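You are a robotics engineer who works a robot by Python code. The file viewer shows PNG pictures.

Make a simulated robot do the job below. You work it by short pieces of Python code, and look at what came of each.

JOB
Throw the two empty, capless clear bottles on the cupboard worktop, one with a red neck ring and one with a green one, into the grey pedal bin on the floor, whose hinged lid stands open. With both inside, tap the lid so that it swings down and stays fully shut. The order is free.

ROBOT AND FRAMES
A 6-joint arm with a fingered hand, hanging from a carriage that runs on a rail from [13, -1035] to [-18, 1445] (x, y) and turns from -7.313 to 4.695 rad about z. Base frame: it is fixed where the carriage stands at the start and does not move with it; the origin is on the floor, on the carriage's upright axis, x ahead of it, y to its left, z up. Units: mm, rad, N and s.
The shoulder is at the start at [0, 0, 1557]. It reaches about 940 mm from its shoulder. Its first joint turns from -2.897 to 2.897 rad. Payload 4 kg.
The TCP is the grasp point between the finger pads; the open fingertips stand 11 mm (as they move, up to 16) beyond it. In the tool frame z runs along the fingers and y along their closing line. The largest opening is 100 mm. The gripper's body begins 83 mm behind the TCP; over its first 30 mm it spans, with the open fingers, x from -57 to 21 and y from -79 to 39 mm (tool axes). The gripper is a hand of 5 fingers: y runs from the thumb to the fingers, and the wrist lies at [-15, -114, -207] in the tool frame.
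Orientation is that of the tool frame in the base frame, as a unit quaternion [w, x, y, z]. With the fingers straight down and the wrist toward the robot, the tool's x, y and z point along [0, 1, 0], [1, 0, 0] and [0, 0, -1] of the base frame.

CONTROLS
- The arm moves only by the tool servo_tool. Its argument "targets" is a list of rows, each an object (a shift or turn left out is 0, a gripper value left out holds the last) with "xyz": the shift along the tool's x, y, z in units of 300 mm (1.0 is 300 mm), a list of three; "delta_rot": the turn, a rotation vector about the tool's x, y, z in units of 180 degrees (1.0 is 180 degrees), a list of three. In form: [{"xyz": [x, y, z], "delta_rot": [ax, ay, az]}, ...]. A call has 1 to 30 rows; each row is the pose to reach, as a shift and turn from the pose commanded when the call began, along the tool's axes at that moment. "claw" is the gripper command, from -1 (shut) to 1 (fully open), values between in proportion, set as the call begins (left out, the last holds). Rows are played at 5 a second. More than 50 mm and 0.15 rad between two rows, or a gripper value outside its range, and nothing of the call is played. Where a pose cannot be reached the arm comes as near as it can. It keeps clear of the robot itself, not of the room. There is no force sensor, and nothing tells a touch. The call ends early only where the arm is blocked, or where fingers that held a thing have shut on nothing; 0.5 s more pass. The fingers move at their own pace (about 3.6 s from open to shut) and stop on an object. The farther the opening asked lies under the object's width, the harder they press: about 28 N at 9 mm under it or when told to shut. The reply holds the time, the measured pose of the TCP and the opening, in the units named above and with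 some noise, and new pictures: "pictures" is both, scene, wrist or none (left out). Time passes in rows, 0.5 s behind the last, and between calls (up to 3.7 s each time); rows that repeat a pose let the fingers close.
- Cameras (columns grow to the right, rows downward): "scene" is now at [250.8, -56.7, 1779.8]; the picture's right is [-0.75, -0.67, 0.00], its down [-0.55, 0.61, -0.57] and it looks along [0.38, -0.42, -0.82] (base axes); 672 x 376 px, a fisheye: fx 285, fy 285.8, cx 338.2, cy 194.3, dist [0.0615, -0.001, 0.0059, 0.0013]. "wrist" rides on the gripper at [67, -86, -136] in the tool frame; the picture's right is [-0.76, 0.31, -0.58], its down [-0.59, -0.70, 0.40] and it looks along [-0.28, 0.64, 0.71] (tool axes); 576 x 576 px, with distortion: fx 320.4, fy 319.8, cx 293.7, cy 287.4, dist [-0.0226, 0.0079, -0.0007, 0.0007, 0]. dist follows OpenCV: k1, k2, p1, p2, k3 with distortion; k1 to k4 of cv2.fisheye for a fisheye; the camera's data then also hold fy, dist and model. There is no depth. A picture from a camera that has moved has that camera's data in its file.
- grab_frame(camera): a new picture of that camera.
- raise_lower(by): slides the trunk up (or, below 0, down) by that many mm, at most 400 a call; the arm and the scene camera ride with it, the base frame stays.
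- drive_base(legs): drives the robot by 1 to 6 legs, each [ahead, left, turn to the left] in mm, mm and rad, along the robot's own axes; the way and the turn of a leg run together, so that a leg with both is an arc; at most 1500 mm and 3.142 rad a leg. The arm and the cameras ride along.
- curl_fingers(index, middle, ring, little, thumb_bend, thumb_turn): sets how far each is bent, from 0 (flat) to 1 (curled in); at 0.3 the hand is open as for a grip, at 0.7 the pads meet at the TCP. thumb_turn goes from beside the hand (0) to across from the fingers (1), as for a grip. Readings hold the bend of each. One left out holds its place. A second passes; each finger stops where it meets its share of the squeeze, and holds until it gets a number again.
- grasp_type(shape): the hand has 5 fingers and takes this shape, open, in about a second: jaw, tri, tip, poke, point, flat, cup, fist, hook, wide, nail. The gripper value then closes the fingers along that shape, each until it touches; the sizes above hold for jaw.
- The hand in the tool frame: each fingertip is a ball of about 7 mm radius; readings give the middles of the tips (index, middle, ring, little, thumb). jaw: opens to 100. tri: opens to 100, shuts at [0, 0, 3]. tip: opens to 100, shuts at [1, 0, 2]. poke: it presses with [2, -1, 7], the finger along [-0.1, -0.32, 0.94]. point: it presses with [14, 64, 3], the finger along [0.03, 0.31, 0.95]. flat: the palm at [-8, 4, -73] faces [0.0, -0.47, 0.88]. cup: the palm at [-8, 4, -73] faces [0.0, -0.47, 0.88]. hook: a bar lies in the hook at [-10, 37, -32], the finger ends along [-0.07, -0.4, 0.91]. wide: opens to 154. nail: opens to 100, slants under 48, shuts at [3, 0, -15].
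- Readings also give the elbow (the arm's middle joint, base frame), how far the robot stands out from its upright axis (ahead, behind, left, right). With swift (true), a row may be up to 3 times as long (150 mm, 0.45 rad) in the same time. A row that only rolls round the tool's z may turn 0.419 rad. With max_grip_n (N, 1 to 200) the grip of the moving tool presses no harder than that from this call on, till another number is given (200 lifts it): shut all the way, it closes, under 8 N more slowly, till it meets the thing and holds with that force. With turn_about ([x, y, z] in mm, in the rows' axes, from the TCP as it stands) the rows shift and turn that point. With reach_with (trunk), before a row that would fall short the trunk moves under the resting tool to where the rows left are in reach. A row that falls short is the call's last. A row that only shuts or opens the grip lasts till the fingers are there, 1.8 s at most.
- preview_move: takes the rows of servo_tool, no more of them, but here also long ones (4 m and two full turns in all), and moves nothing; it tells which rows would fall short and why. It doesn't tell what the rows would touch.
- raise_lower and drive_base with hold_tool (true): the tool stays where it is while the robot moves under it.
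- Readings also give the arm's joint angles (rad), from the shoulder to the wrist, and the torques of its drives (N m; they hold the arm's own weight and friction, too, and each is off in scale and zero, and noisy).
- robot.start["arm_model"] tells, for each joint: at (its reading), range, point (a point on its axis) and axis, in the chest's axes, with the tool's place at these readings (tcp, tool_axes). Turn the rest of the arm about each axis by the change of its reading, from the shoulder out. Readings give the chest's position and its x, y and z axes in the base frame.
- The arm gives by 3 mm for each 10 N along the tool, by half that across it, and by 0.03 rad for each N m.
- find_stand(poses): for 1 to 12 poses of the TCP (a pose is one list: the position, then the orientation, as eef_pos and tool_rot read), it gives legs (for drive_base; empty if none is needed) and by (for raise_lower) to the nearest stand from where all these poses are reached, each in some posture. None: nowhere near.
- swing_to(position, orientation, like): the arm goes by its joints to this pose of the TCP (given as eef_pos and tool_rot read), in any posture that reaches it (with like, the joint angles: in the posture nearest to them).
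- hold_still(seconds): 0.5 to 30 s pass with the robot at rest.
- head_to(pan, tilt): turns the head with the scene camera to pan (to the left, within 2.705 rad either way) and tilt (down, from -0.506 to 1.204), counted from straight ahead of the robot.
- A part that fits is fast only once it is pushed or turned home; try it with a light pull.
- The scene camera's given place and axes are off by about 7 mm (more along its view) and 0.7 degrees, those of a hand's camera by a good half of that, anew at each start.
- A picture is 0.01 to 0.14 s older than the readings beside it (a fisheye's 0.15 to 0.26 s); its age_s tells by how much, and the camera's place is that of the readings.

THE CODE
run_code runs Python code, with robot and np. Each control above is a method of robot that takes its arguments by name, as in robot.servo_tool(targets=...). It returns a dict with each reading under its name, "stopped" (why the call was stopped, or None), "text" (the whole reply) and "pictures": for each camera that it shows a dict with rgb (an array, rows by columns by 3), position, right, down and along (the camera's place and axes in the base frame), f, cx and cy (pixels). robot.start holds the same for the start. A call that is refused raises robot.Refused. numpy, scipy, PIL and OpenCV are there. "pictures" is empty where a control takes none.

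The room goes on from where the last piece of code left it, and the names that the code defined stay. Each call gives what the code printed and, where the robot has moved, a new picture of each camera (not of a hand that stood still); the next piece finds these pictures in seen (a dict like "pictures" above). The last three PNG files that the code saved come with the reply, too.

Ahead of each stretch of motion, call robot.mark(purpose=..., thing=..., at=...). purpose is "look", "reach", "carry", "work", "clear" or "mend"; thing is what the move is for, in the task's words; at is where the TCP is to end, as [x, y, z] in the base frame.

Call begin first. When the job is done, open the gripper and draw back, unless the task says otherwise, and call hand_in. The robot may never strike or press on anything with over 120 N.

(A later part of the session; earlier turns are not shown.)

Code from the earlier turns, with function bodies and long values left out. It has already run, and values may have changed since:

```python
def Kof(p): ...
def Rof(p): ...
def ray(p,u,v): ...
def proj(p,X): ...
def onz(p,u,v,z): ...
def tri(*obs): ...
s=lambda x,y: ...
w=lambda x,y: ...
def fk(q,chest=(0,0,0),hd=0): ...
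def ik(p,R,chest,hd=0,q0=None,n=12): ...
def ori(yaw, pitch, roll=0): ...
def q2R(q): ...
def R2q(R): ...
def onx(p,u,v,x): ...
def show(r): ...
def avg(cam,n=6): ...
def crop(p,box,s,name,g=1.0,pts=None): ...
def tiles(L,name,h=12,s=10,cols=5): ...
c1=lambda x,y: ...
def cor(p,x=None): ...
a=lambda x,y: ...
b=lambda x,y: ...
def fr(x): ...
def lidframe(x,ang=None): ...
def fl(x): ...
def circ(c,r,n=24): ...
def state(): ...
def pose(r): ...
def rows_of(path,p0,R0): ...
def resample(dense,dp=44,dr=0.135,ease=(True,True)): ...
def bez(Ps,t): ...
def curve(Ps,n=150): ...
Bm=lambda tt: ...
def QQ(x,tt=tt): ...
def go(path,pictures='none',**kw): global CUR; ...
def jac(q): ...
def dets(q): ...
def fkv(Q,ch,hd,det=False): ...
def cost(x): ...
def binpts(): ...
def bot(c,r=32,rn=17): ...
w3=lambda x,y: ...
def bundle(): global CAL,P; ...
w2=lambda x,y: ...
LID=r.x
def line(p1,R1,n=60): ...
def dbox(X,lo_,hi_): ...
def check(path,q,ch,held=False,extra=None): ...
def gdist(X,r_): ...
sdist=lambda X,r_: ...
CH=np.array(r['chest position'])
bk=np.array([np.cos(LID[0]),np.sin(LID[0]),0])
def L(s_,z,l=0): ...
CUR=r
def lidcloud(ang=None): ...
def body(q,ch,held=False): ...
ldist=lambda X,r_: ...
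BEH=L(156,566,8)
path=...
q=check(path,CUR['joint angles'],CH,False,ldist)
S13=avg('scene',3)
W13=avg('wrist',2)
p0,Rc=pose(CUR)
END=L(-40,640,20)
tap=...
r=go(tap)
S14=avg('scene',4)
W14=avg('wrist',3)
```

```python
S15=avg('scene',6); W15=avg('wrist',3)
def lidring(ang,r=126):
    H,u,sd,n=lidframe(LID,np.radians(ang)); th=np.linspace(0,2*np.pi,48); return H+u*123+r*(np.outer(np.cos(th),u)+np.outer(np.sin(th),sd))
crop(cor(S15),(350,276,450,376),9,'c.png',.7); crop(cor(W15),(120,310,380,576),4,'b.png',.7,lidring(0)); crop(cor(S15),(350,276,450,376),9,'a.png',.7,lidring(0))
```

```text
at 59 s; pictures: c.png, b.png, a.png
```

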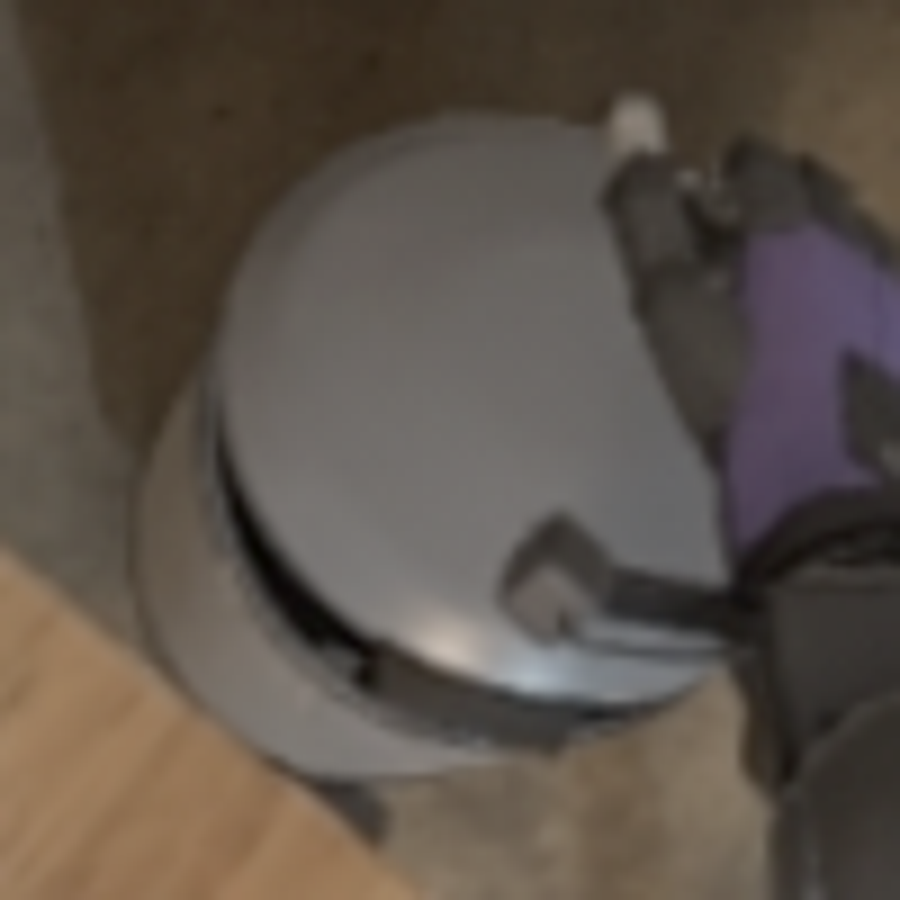

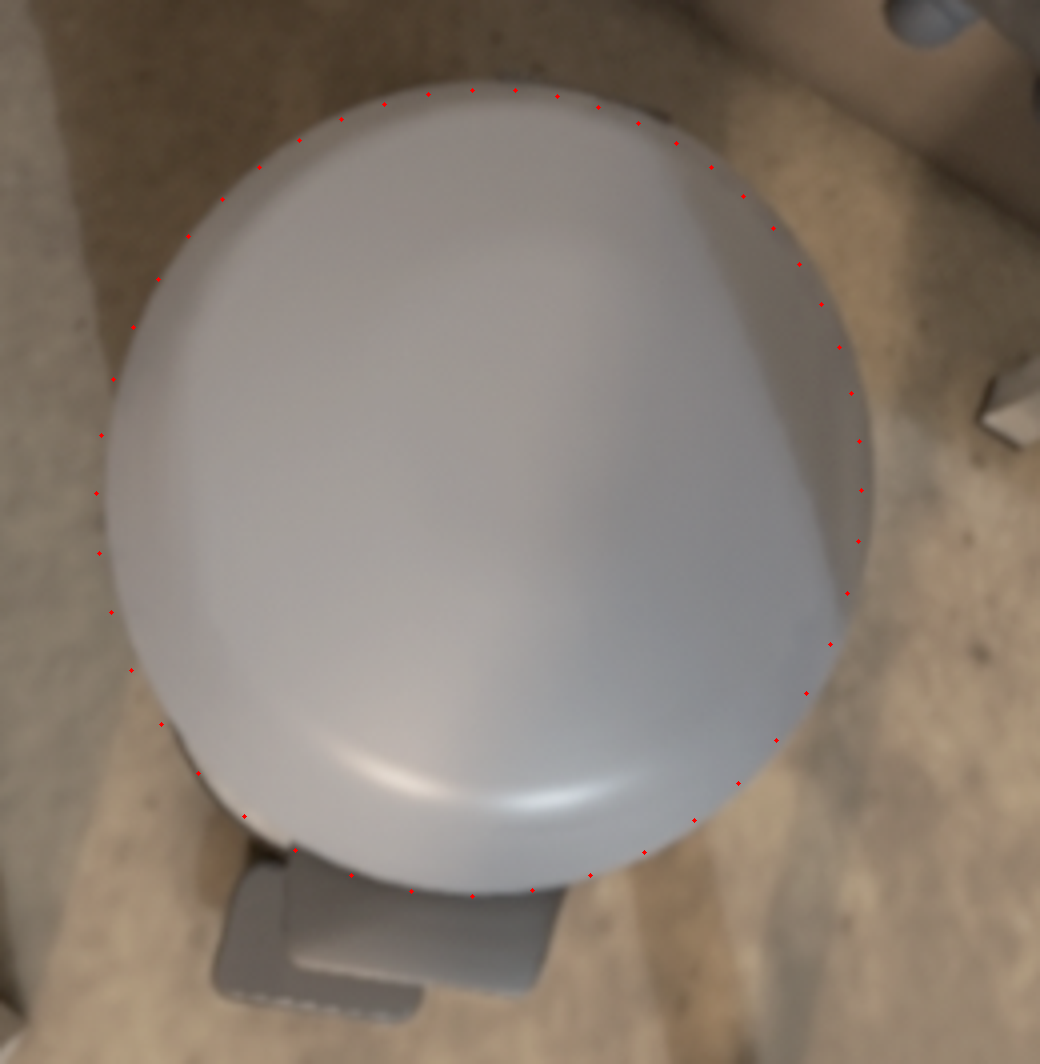

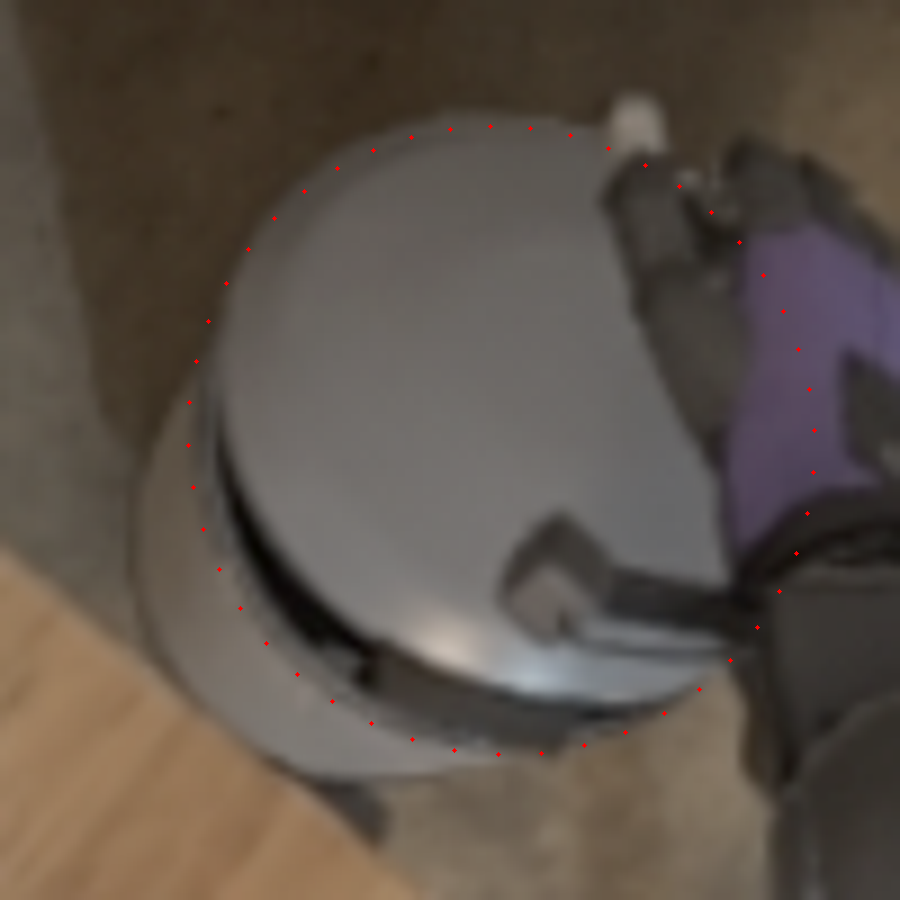

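```python
r=robot.hold_still(seconds=2); CUR=r; print(r['clock'])
S16=avg('scene',6); W16=avg('wrist',3)
crop(cor(S16),(350,276,450,376),9,'c.png',.7); crop(cor(W16),(120,310,380,576),4,'b.png',.7,lidring(0)); crop(cor(S16),(350,276,450,376),9,'a.png',.7,lidring(0))
```

```text
60.5
at 61 s; pictures: scene, wrist, c.png, b.png, a.png
```

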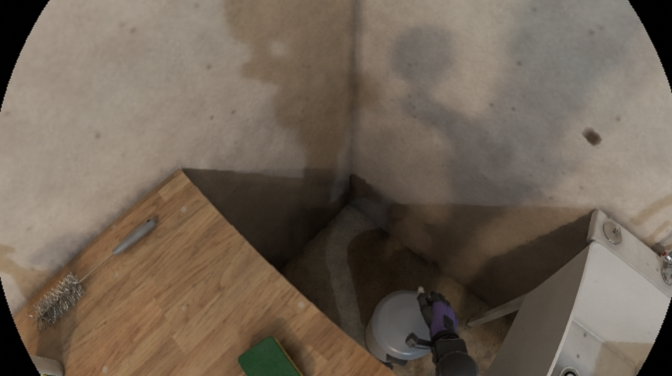

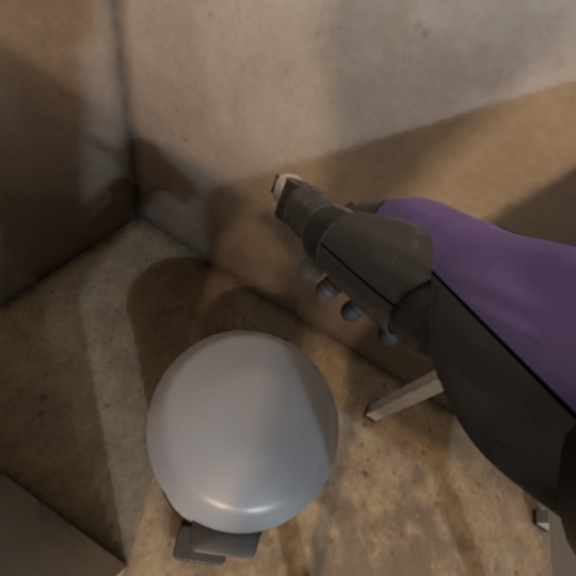

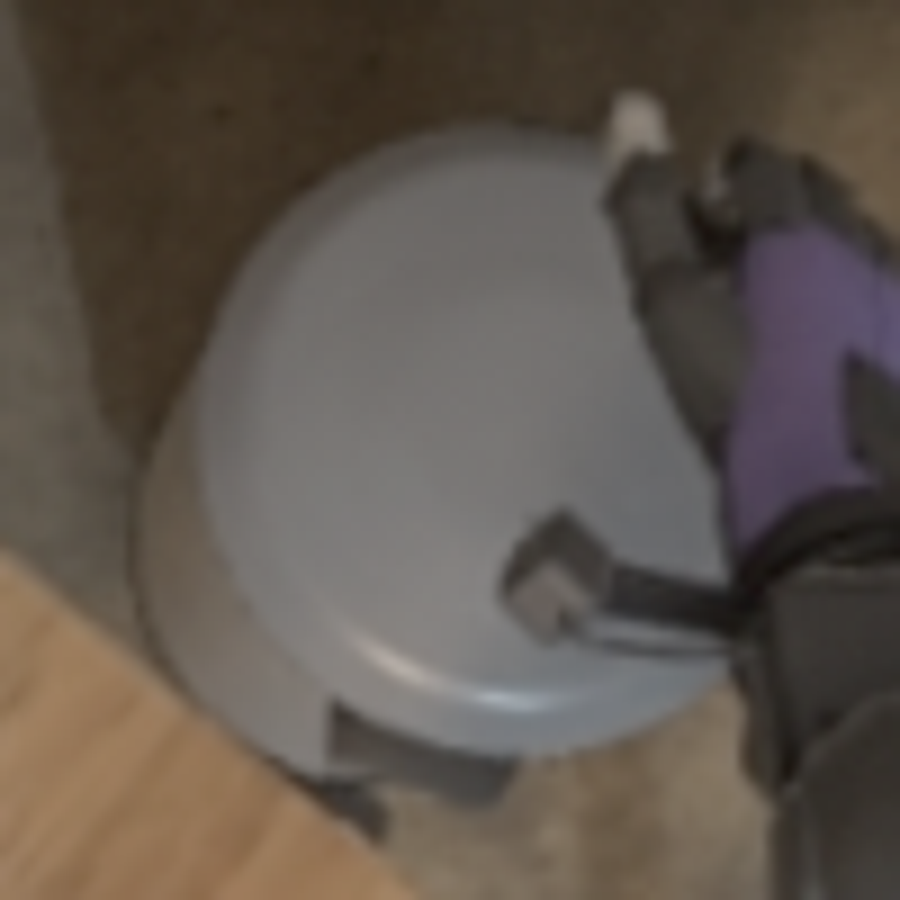

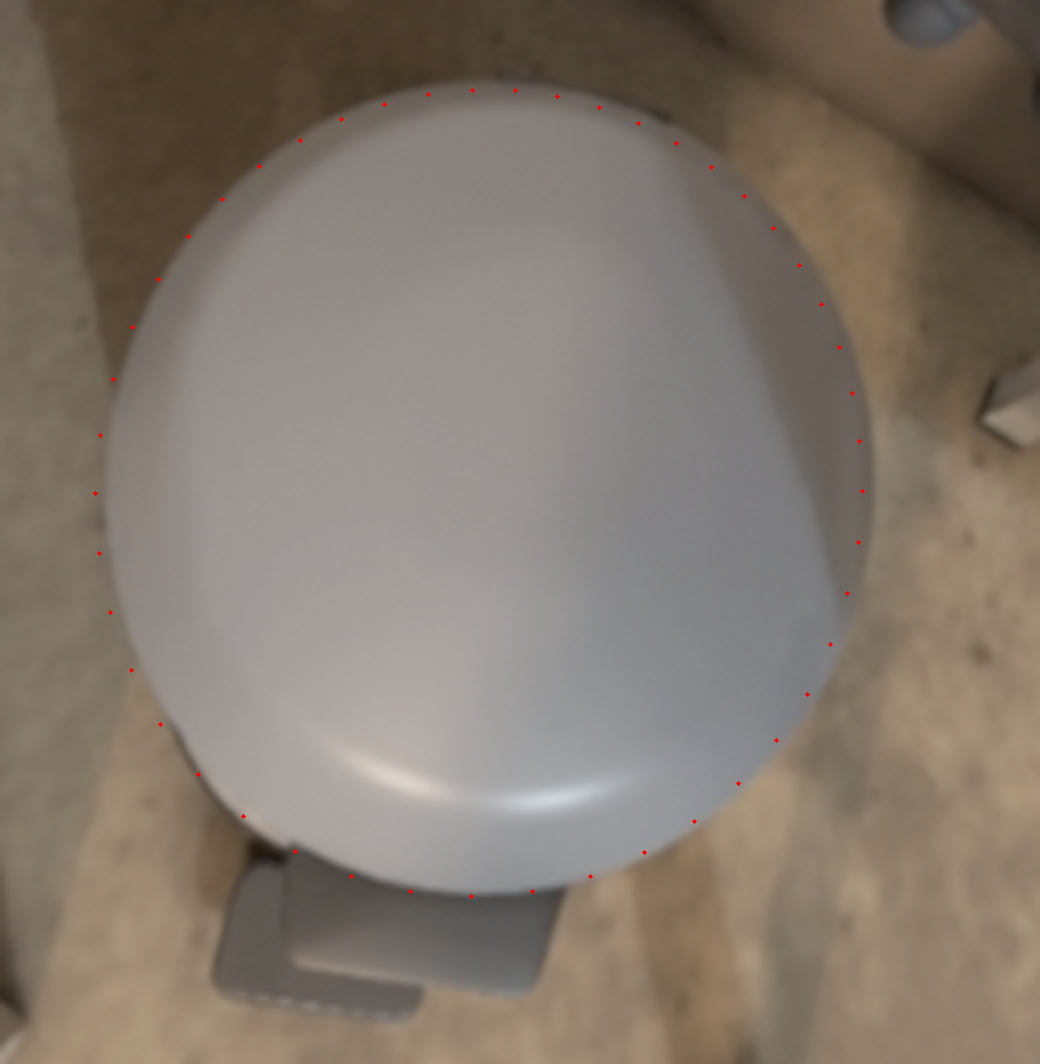

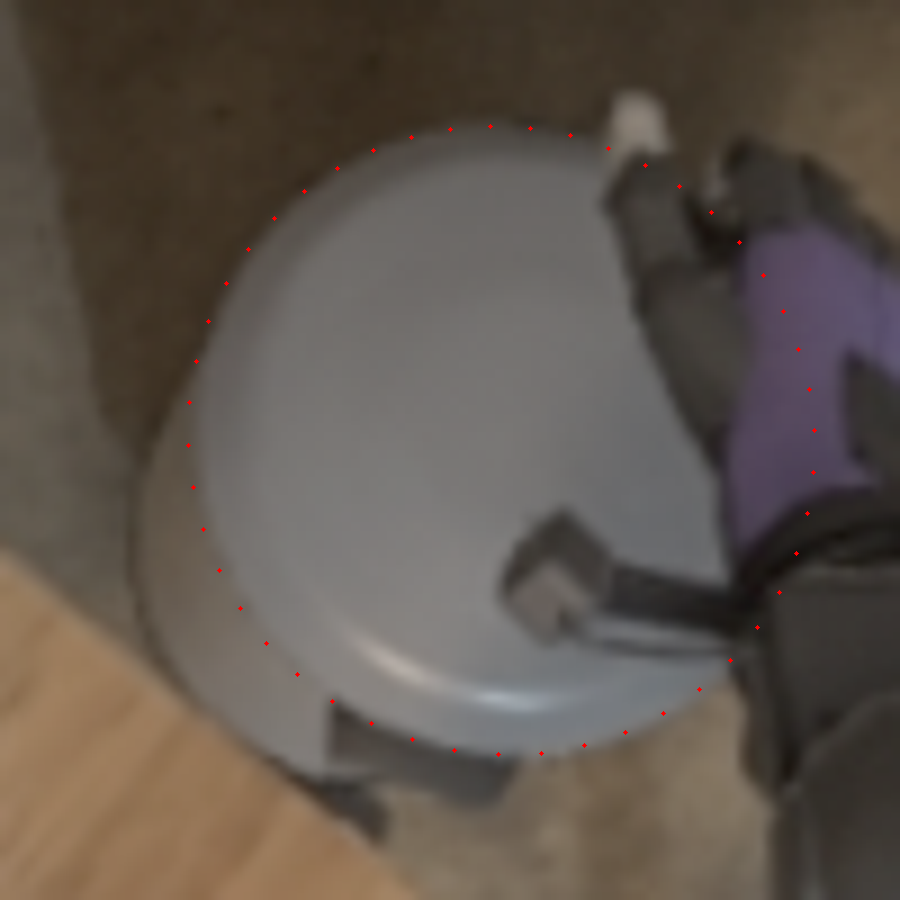

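```python
for wq,sq in [((290,965),(330,765)),((535,997),(498,806))]:
    print('lip',tri((cor(W16),120+wq[0]/4-.5,310+wq[1]/4-.5),(cor(S16),350+sq[0]/9-.5,276+sq[1]/9-.5)))
p,R=pose(CUR)
robot.mark(purpose='clear',thing='lid of the grey pedal bin',at=(p+[0,0,350]).tolist())
robot.grasp_type(shape='jaw'); r=robot.raise_lower(by=350); CUR=r; show(r)
S17=avg('scene',4); W17=avg('wrist',3); crop(cor(S17),(340,276,440,376),8,'c.png',.7,lidring(0)); crop(cor(W17),(120,330,380,576),4,'b.png',.7,lidring(0))
```

```text
lip (array([ 166.029, -769.794,  351.264]), [0.0, 0.0])
lip (array([ 110.45 , -793.548,  376.565]), [0.2, 0.2])
{'stopped': None, 'eef_pos': [197.1, -869.5, 990.1], 'tool_rot': [-0.015, 0.981, 0.085, 0.173], 'grip_width': 98.6, 'joint angles': [1.292, -0.44, 0.0, 2.203, -0.407, -1.026, 0.658], 'chest position': [5.8, -590.1, 1505.5], 'robot x, y, heading': [8.5, -589.4, 0.008]}
at 66 s; pictures: scene, wrist, c.png, b.png
```

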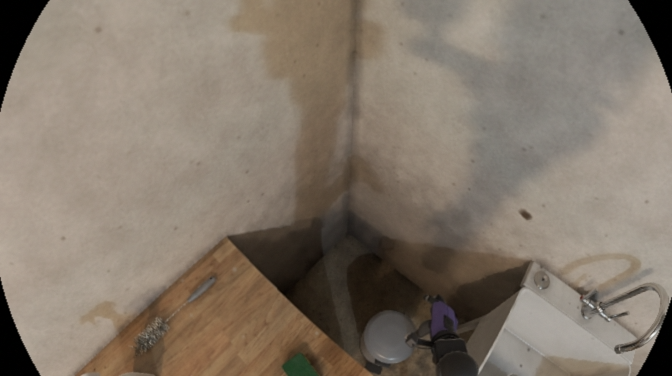

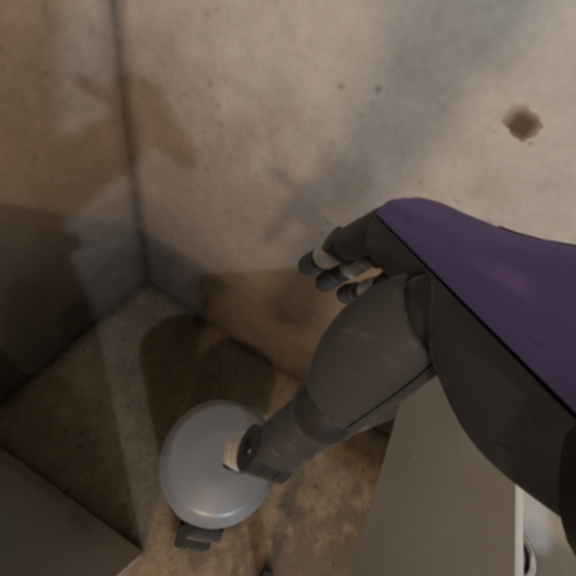

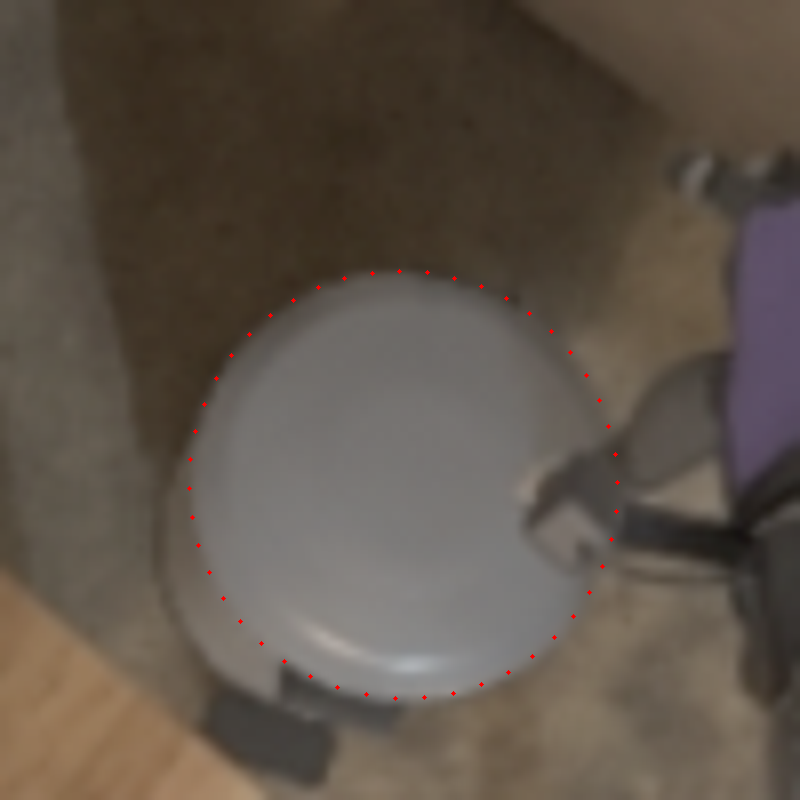

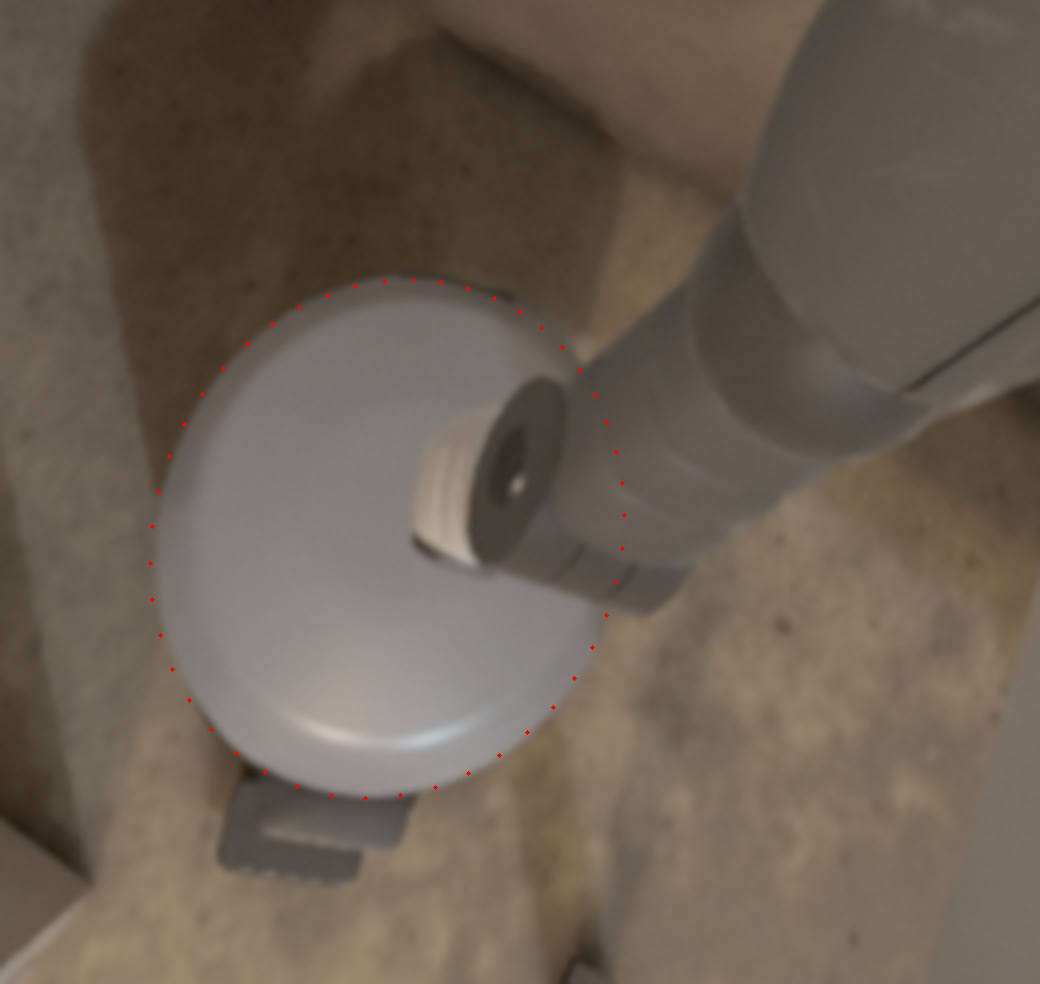

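Request:
hand_in()

```text
Handed in.
```

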